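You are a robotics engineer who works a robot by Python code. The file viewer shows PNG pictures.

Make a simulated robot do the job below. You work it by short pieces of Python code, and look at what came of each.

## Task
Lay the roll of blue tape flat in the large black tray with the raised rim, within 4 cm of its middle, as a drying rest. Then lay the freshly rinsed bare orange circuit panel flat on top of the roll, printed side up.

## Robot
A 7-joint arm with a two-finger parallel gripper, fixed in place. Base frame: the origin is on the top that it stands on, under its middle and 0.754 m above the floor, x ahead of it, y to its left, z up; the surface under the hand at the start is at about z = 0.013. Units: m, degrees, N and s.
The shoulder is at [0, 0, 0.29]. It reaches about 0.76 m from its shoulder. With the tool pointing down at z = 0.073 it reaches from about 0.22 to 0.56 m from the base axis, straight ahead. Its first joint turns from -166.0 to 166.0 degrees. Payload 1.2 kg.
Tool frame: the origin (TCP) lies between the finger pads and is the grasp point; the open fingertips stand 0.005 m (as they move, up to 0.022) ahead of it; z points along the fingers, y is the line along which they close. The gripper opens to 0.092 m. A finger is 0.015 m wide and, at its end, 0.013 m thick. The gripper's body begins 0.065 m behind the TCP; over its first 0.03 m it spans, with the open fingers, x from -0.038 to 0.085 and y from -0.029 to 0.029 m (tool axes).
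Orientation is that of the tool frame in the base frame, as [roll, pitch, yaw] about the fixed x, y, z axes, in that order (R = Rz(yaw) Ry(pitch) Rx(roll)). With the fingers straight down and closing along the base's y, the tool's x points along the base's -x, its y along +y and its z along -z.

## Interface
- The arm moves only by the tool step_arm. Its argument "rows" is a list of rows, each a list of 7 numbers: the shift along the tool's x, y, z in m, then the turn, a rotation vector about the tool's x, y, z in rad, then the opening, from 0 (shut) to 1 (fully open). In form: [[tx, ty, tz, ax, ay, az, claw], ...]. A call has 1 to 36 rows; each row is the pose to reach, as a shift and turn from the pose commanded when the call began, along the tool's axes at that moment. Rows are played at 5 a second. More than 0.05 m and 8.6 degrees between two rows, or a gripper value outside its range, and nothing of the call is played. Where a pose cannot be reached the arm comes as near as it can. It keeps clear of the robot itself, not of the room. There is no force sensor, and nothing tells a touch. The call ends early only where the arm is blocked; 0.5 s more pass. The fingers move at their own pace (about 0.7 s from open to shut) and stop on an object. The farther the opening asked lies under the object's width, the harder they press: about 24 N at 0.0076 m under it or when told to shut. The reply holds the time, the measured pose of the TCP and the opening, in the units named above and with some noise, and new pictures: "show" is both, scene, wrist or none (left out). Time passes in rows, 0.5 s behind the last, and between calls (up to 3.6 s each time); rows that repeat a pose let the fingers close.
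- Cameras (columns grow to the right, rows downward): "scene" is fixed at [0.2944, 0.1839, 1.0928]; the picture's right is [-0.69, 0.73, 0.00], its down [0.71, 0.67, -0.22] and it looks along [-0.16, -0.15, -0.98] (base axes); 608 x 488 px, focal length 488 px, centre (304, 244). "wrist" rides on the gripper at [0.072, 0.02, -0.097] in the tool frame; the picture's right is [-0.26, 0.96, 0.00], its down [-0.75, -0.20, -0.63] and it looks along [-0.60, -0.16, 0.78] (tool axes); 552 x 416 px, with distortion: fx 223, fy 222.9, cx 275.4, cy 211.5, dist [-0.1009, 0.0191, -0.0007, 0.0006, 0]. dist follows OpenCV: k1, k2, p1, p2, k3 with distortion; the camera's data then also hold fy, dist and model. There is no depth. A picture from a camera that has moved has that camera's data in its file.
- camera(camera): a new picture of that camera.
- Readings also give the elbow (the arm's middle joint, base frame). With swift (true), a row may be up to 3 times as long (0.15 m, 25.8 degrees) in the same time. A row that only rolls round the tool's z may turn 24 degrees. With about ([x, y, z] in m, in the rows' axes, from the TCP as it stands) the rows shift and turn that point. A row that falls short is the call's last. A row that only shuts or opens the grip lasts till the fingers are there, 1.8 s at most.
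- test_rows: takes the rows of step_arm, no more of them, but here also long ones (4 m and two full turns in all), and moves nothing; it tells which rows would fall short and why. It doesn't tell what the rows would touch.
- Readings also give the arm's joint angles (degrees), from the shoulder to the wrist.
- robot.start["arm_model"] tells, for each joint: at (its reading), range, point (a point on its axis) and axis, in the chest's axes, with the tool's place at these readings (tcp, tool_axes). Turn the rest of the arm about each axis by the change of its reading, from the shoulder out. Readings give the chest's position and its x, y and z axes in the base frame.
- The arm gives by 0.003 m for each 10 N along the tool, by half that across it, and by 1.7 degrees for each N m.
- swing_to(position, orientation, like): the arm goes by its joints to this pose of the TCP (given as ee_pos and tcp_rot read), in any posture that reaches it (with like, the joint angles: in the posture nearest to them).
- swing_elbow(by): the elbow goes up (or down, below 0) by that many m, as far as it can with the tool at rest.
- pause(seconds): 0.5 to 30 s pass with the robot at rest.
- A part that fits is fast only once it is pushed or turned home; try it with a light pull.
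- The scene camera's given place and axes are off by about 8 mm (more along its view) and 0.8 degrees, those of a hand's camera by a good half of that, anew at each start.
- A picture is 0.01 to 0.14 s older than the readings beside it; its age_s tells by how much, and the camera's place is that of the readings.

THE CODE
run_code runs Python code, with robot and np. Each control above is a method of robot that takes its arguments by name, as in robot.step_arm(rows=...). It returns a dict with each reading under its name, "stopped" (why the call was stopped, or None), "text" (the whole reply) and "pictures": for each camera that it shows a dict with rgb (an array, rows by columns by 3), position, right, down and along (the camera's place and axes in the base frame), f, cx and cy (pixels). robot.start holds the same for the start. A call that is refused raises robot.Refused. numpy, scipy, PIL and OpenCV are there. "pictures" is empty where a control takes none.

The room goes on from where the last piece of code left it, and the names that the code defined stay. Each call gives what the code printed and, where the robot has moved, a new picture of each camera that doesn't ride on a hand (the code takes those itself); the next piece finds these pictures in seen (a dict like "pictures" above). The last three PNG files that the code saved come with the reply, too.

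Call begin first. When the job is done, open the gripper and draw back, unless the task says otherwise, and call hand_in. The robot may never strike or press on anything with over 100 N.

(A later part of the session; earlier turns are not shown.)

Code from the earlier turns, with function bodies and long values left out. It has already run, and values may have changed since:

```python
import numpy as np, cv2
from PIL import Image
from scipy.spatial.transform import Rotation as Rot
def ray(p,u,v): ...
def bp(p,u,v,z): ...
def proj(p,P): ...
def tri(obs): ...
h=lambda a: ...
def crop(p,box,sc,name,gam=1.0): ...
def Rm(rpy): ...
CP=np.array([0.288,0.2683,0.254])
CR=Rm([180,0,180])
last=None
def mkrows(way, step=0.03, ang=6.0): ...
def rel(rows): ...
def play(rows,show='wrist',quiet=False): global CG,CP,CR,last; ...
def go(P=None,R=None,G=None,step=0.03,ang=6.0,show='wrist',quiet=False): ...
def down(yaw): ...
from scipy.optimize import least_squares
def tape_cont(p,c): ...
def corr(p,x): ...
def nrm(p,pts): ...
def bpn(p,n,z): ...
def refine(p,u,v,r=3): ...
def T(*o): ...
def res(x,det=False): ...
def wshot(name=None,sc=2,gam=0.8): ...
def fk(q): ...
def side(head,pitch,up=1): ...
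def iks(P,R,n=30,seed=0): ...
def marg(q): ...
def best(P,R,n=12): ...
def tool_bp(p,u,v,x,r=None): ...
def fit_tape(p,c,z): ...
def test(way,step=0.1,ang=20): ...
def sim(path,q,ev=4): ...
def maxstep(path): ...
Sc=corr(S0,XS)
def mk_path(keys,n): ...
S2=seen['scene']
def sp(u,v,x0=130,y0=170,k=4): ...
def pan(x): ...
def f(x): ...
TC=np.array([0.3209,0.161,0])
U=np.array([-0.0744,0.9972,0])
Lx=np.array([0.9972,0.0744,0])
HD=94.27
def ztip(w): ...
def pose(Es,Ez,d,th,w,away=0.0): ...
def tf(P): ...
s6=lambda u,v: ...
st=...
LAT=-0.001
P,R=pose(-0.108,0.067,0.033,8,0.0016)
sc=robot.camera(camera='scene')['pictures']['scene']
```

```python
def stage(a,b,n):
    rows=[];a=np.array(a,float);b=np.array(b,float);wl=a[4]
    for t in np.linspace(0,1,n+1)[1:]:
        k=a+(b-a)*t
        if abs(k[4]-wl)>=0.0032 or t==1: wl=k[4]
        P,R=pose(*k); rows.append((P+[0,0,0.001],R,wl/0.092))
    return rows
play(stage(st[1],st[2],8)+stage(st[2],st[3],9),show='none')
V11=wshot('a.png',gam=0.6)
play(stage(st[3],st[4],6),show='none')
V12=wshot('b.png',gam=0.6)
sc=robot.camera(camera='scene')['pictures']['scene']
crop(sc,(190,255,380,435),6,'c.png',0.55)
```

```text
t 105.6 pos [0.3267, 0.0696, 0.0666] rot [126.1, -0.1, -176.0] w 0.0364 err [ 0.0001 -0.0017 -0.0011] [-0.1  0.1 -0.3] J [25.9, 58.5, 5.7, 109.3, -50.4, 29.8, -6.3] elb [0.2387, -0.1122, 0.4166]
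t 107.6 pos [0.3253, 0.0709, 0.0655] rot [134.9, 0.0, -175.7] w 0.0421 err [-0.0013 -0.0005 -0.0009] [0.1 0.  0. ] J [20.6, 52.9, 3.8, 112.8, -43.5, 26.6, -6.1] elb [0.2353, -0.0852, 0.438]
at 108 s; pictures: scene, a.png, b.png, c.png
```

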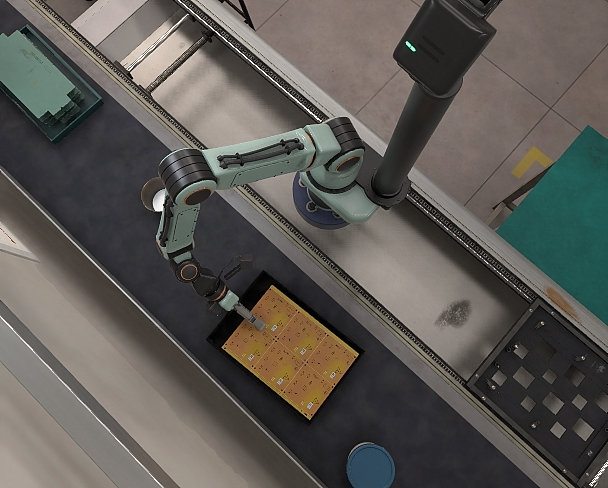

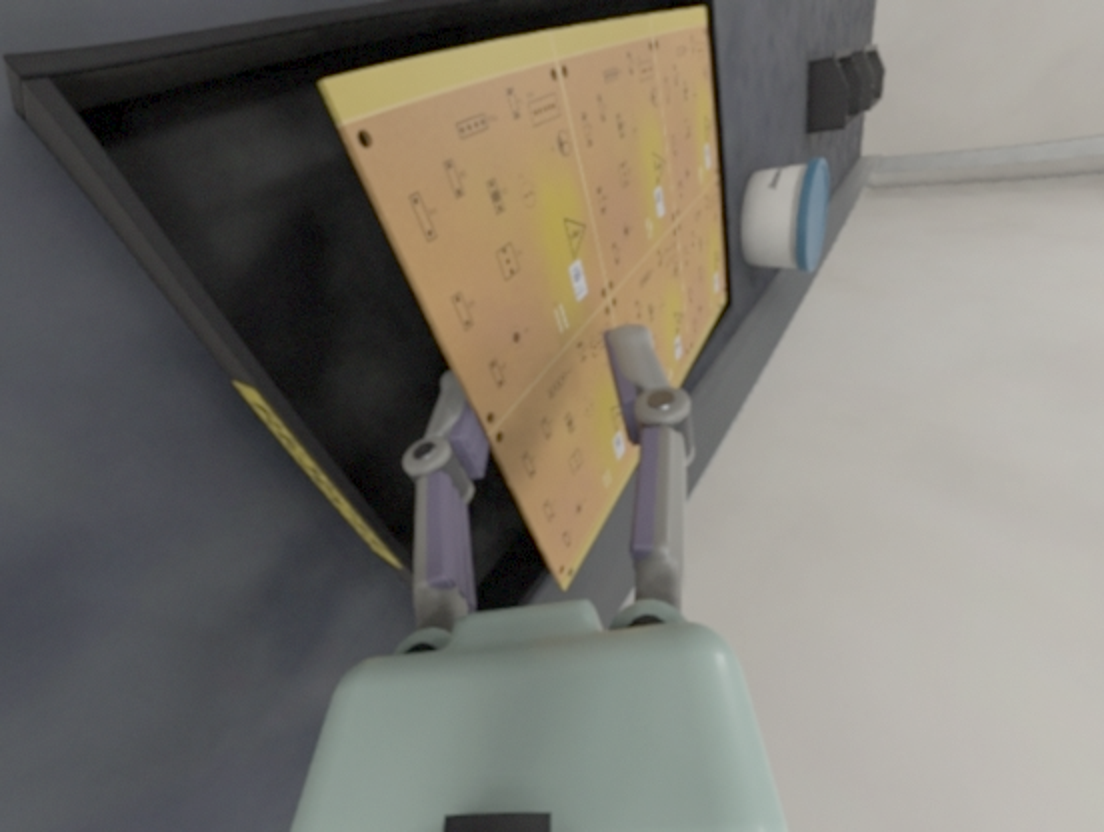

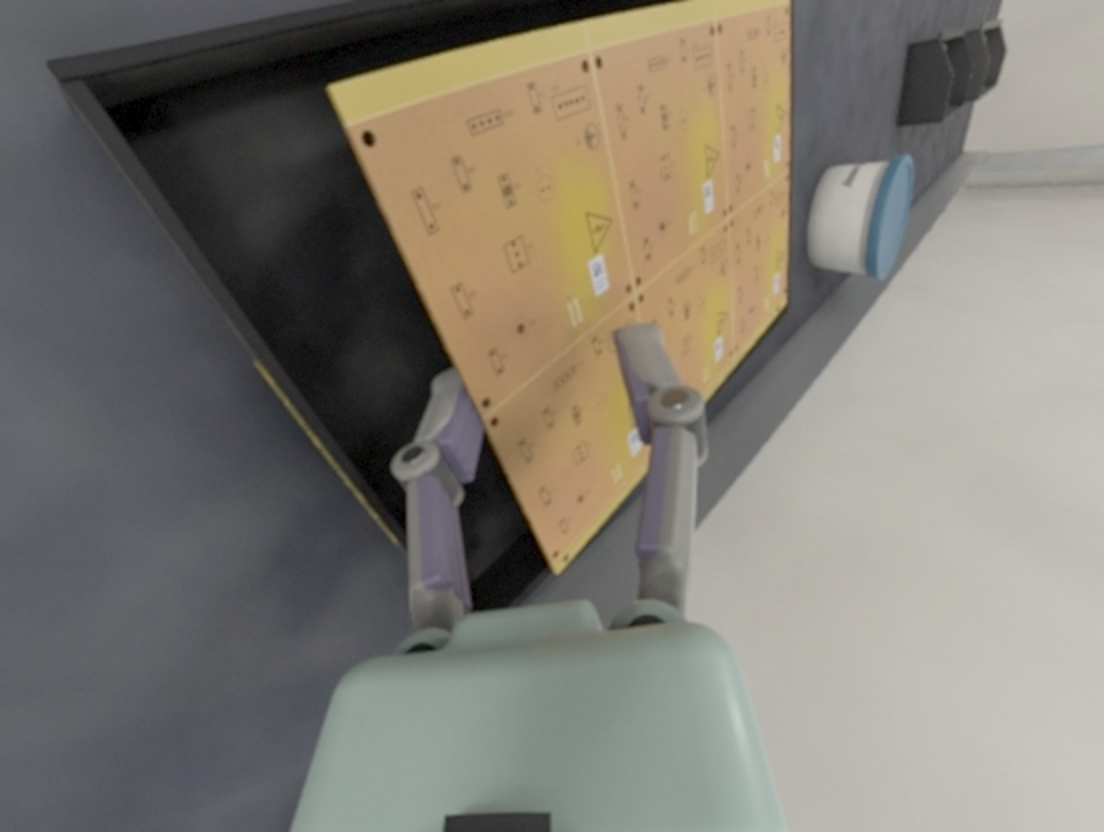

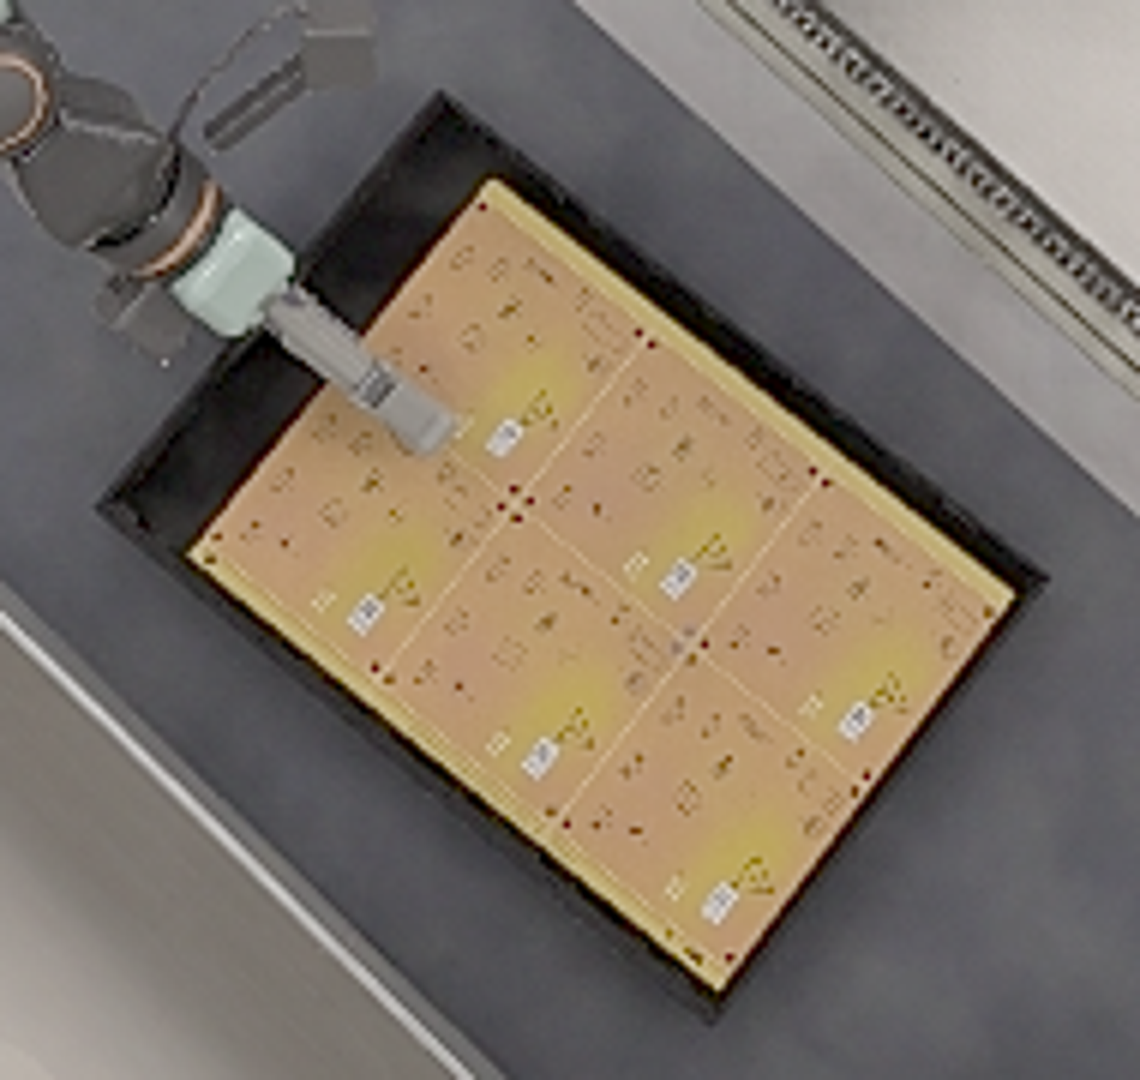

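```python
def fit_panel(obs):
    # obs: list of (pic,[(local xyz,(u,v))]); local: lateral, along, 0 in the tray frame
    B=np.c_[Lx,U,[0,0,1]]
    def W(x,L): return TC+(np.array(L)@Rot.from_rotvec(x[3:]).as_matrix().T+x[:3])@B.T
    def f(x): return np.concatenate([(proj(p,W(x,[l for l,_ in o]))-np.array([uv for _,uv in o])).ravel() for p,o in obs])
    s=least_squares(f,[0,0.01,0.04,0,0,0],loss='soft_l1')
    print('centre lat,s,z',s.x[:3],'rot',np.degrees(s.x[3:]).round(2),'res',s.fun.round(1))
    print(np.array([tf(c) for c in W(s.x,CN)]))
a_,b_=0.0842,0.118
CN=[(-a_,-b_,0),(a_,-b_,0),(-a_,b_,0),(a_,b_,0)]; X1=(0,-0.0393,0);X2=(0,0.0393,0)
hh=lambda u,v:(h(u),h(v))
fit_panel([(Sc,list(zip(CN+[X1,X2],[s6(492,176),s6(186,553),s6(1016,596),s6(720,992),s6(515,504),s6(690,646)]))),
 (V12,[(CN[0],hh(328,86)),(CN[1],hh(557,574)),(CN[3],hh(788,304)),(X1,hh(635,294)),(X2,hh(728,219))])])
```

```text
centre lat,s,z [0.001  0.0157 0.0449] rot [-1.82 -0.36  0.07] res [ 0.5  0.   0.6  0.   0.6 -0.   0.2  0.2  0.5 -0.1  0.6  0.1 -0.2  0.2
 -0.2  0.5 -0.5  0.2  0.   0.1  0.5  0. ]
[[-0.1023 -0.083   0.0481]
 [-0.1021  0.0854  0.0492]
 [ 0.1336 -0.0833  0.0406]
 [ 0.1338  0.0851  0.0416]]
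at 108 s; pictures: none, as the robot has not moved
```

```python
P0_=CP.copy()
go(P0_-U*0.0125+[0,0,-0.002],step=0.001,show='none')
V13=wshot('a.png',gam=0.6)
sc=robot.camera(camera='scene')['pictures']['scene']
crop(sc,(190,255,380,435),6,'c.png',0.55)
```

```text
t 110.5 pos [0.3278, 0.059, 0.0627] rot [134.9, -0.1, -175.7] w 0.0421 err [ 0.0003  0.     -0.0017] [0.1 0.1 0. ] J [22.0, 53.6, 3.0, 111.7, -44.1, 28.1, -7.1] elb [0.2333, -0.0921, 0.4371]
at 111 s; pictures: scene, a.png, c.png
```

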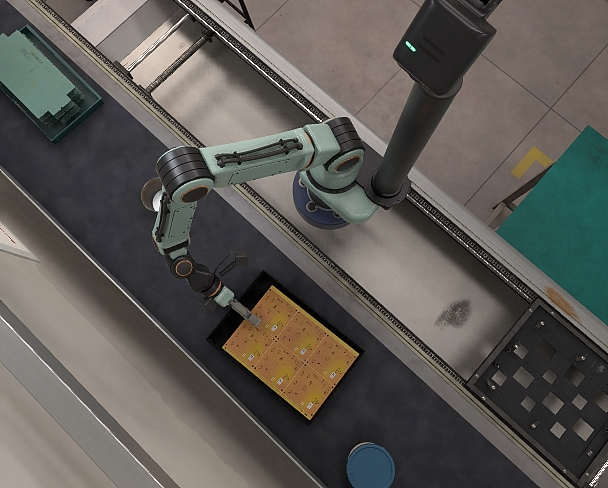

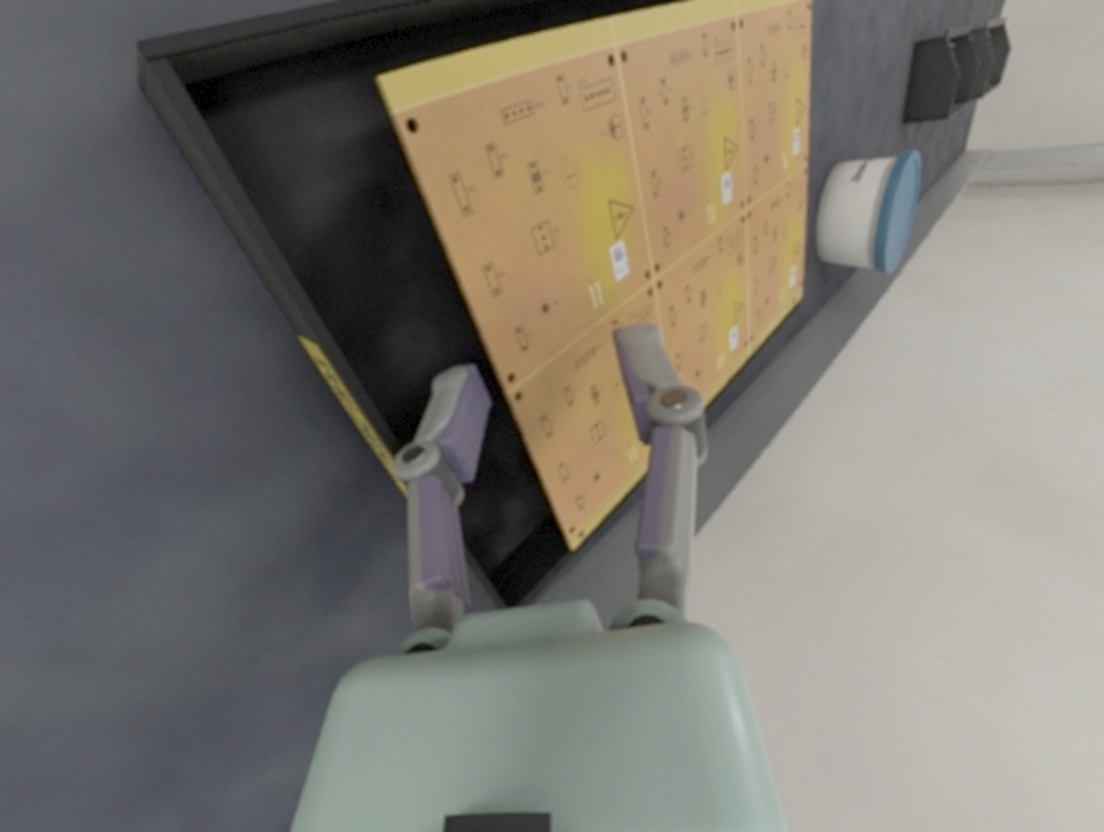

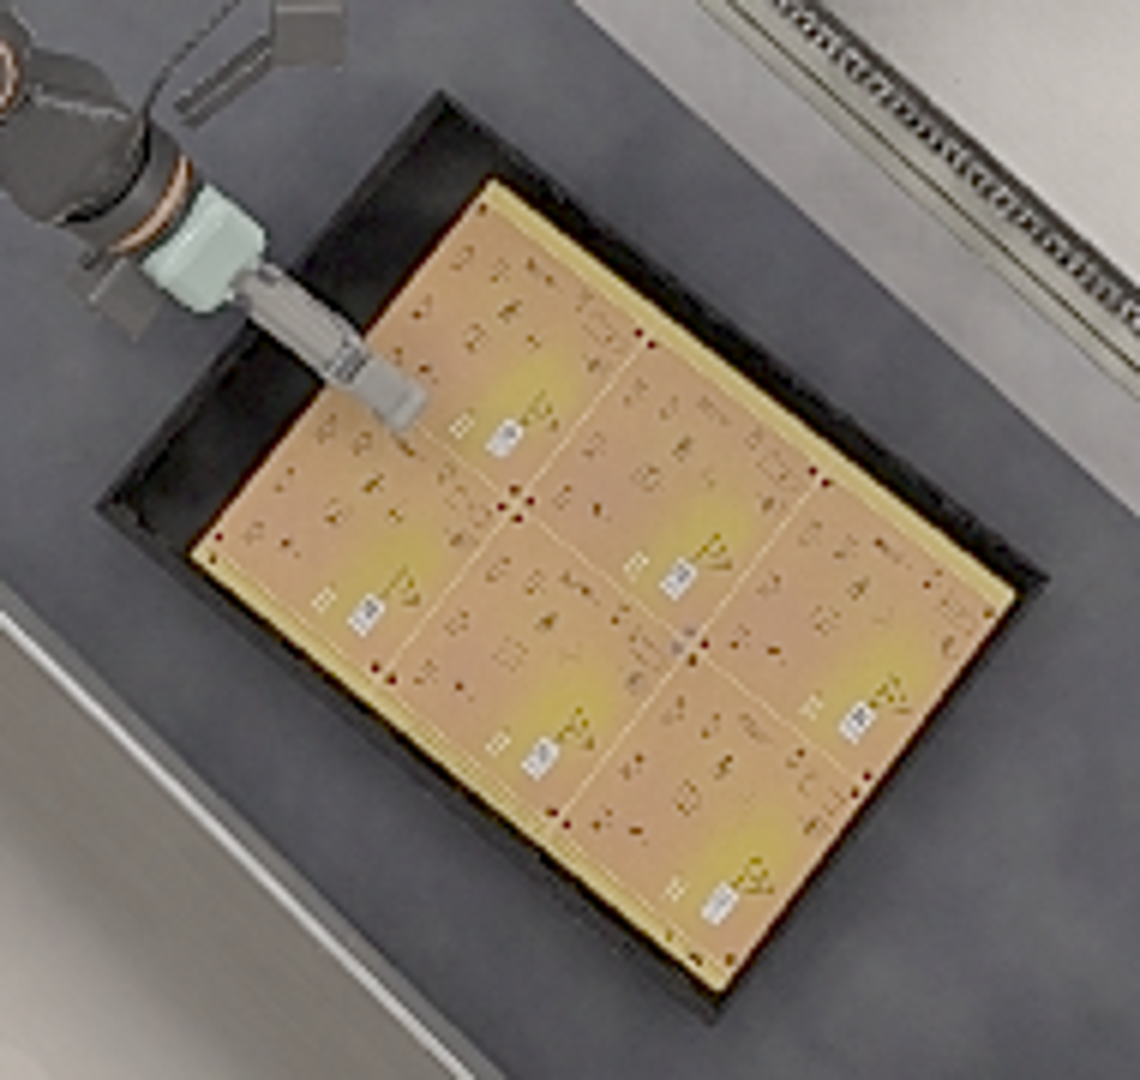

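```python
fit_panel([(Sc,list(zip(CN+[X1,X2],[s6(493,177),s6(189,553),s6(1017,596),s6(720,993),s6(515,504),s6(690,646)]))),
 (V13,[(CN[0],hh(377,75)),(CN[1],hh(573,551)),(CN[3],hh(803,295)),(X1,hh(654,279)),(X2,hh(746,210))])])
zt=CR[:,2].copy()
go(CP-zt*0.03+[0,0,0.004],step=0.004,show='none')
go(CP-zt*0.02+[0,0,0.05],step=0.015,show='none')
go(G=1.0,show='none')
V14=wshot('a.png',gam=0.6)
```

```text
centre lat,s,z [0.0013 0.0156 0.0411] rot [-0.09 -0.15  0.28] res [ 0.2  0.4  0.5  0.3  0.3 -0.2  0.3  0.   0.4  0.   0.5  0.  -0.2 -0.1
 -0.   0.2 -0.4  0.6  0.1  0.6  0.3 -0.2]
[[-0.1028 -0.0823  0.0411]
 [-0.102   0.0861  0.0415]
 [ 0.1332 -0.0835  0.0407]
 [ 0.134   0.0849  0.0411]]
t 112.7 pos [0.3312, 0.0367, 0.0877] rot [134.9, -0.1, -175.7] w 0.0421 err [ 0.0021 -0.0011 -0.0019] [0.1 0.1 0. ] J [24.8, 49.8, 2.6, 111.0, -46.3, 33.3, -5.5] elb [0.2208, -0.0976, 0.4573]
t 114.1 pos [0.331, 0.0222, 0.1532] rot [134.9, -0.1, -175.7] w 0.0421 err [ 0.0009 -0.0015 -0.0006] [0.1 0.1 0. ] J [28.7, 40.1, 4.4, 110.7, -50.9, 41.8, 2.0] elb [0.1853, -0.0974, 0.4922]
t 115.1 pos [0.331, 0.0222, 0.1532] rot [134.9, -0.1, -175.7] w 0.0916 err [ 0.0009 -0.0015 -0.0006] [0.1 0.1 0. ] J [28.7, 40.2, 4.4, 110.7, -50.9, 41.8, 2.0] elb [0.1853, -0.0974, 0.4922]
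at 115 s; pictures: scene, a.png
```

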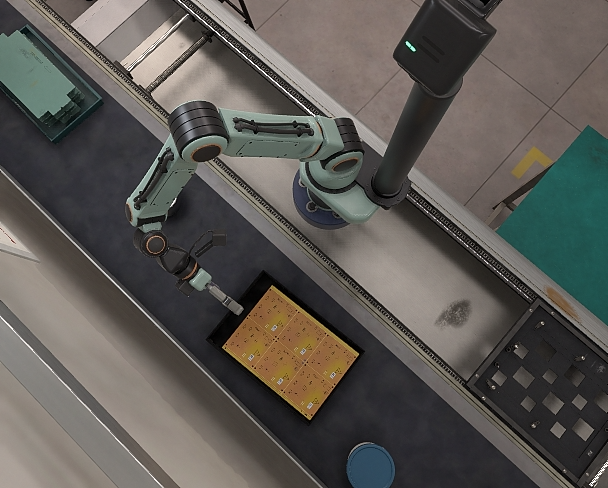

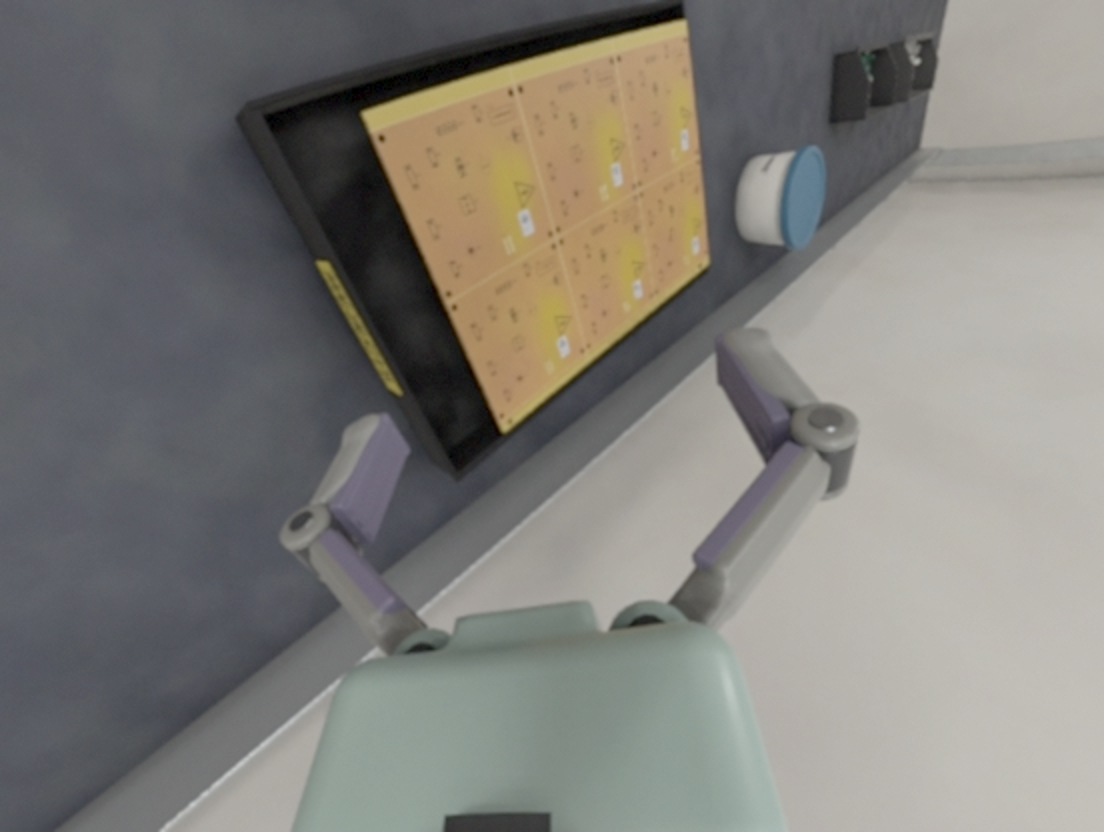

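```python
go((0.31,-0.02,0.27),down(200),step=0.02,ang=6,show='none')
robot.pause(seconds=3)
V15=wshot('a.png',gam=0.6)
sc=robot.camera(camera='scene')['pictures']['scene']
d=np.abs(sc['rgb'].astype(int)-S2['rgb'].astype(int)).max(2)
Image.fromarray(np.hstack([sc['rgb'],np.repeat(np.clip(d*3,0,255).astype(np.uint8)[...,None],3,2)])).save('b.png')
crop(sc,(190,255,380,435),6,'c.png',0.55)
```

```text
t 117.2 pos [0.3102, -0.0219, 0.2691] rot [179.9, -0.1, -160.1] w 0.0916 err [ 0.0002 -0.0019 -0.0009] [ 0.1  0.1 -0.1] J [0.8, 6.6, -3.3, 113.6, -0.8, 59.9, -23.3] elb [0.065, -0.0044, 0.5728]
at 120 s; pictures: scene, a.png, b.png, c.png
```

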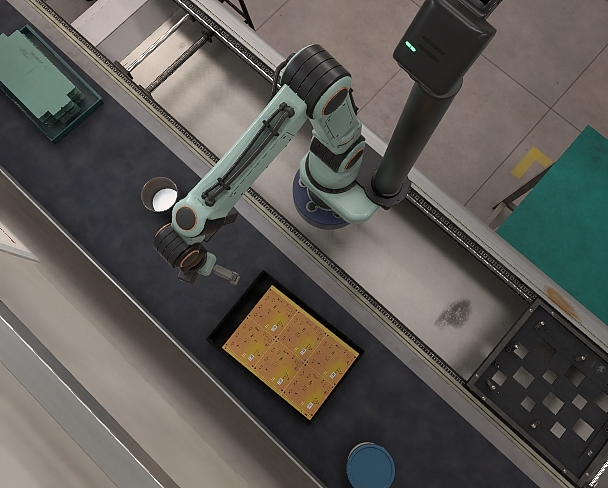

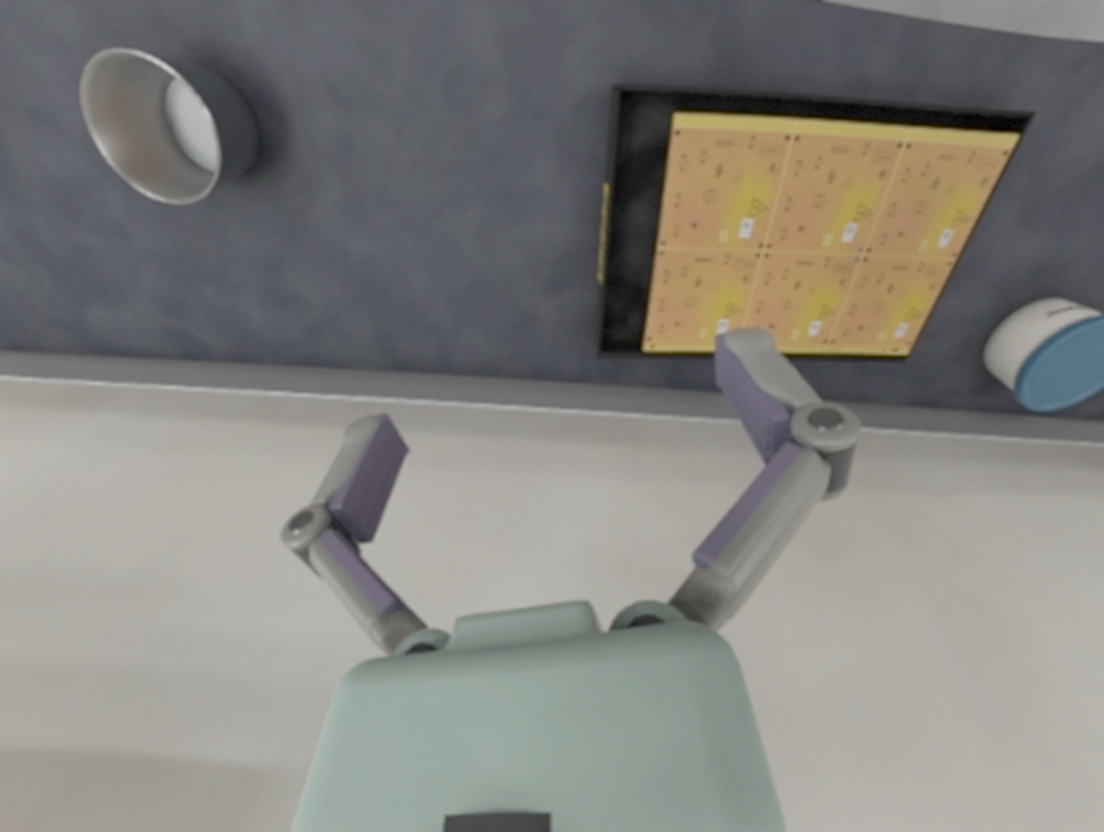

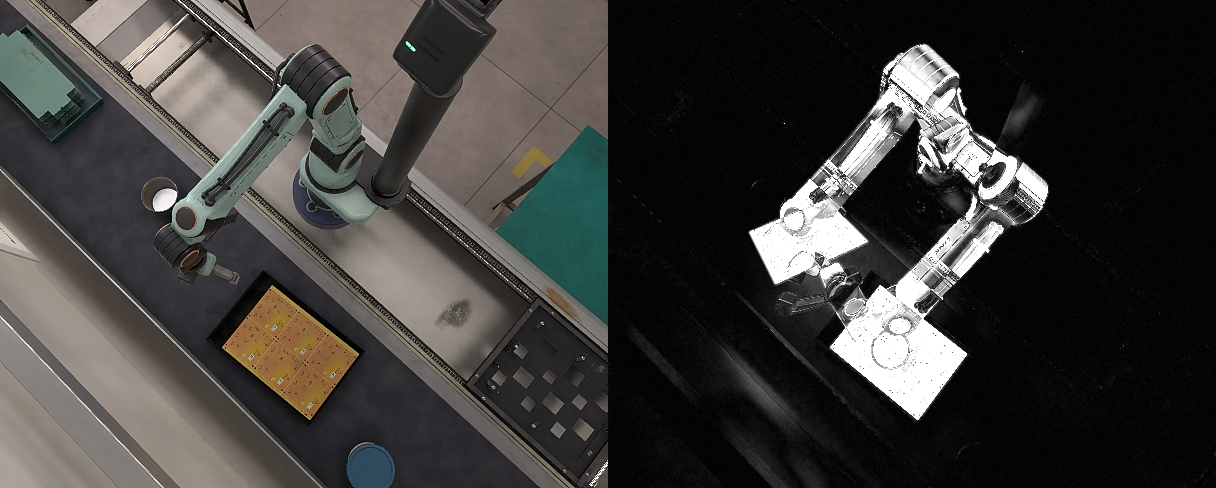

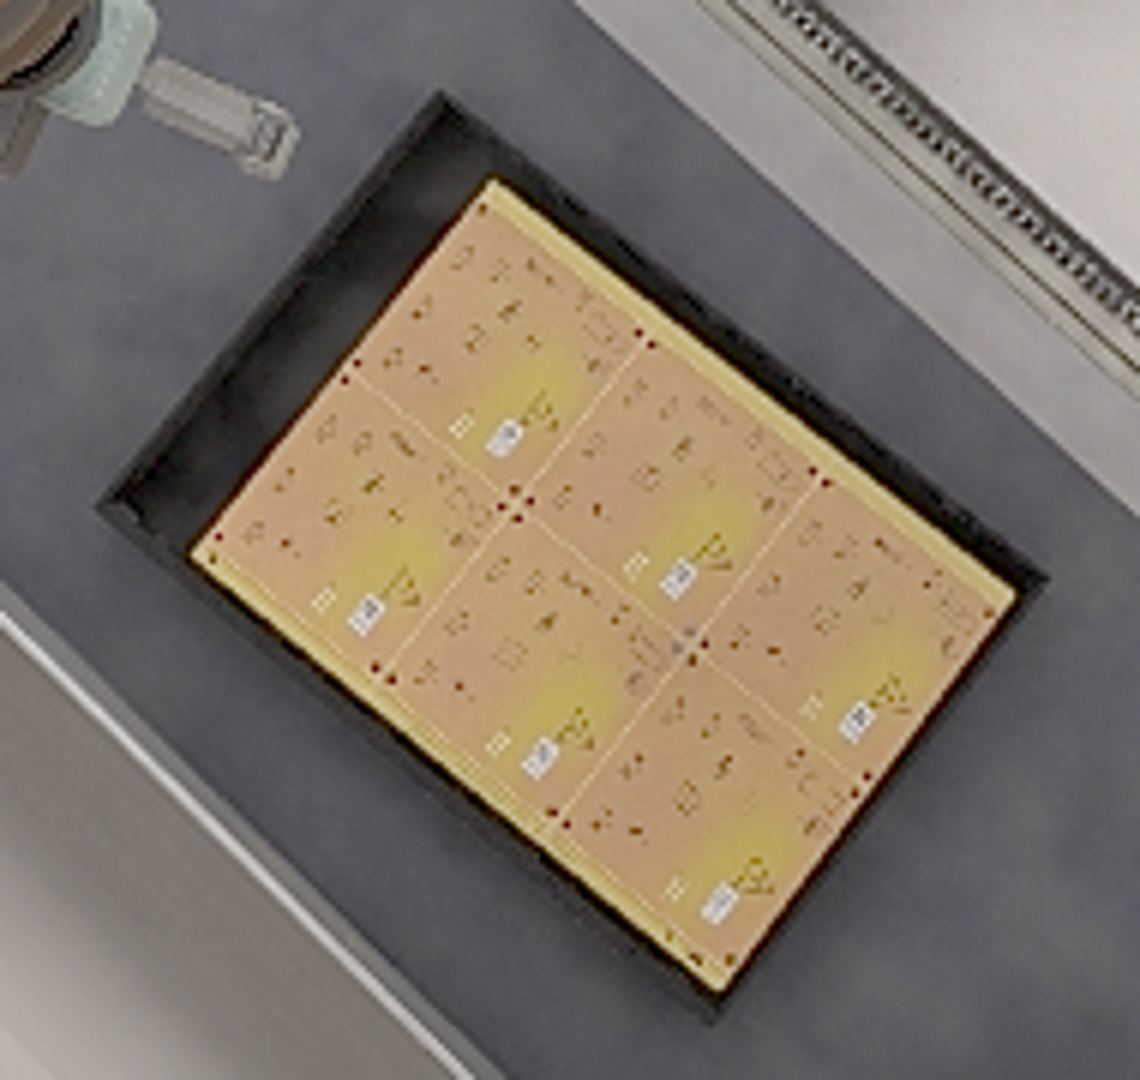

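Request:
hand_in()

```text
Handed in.
```

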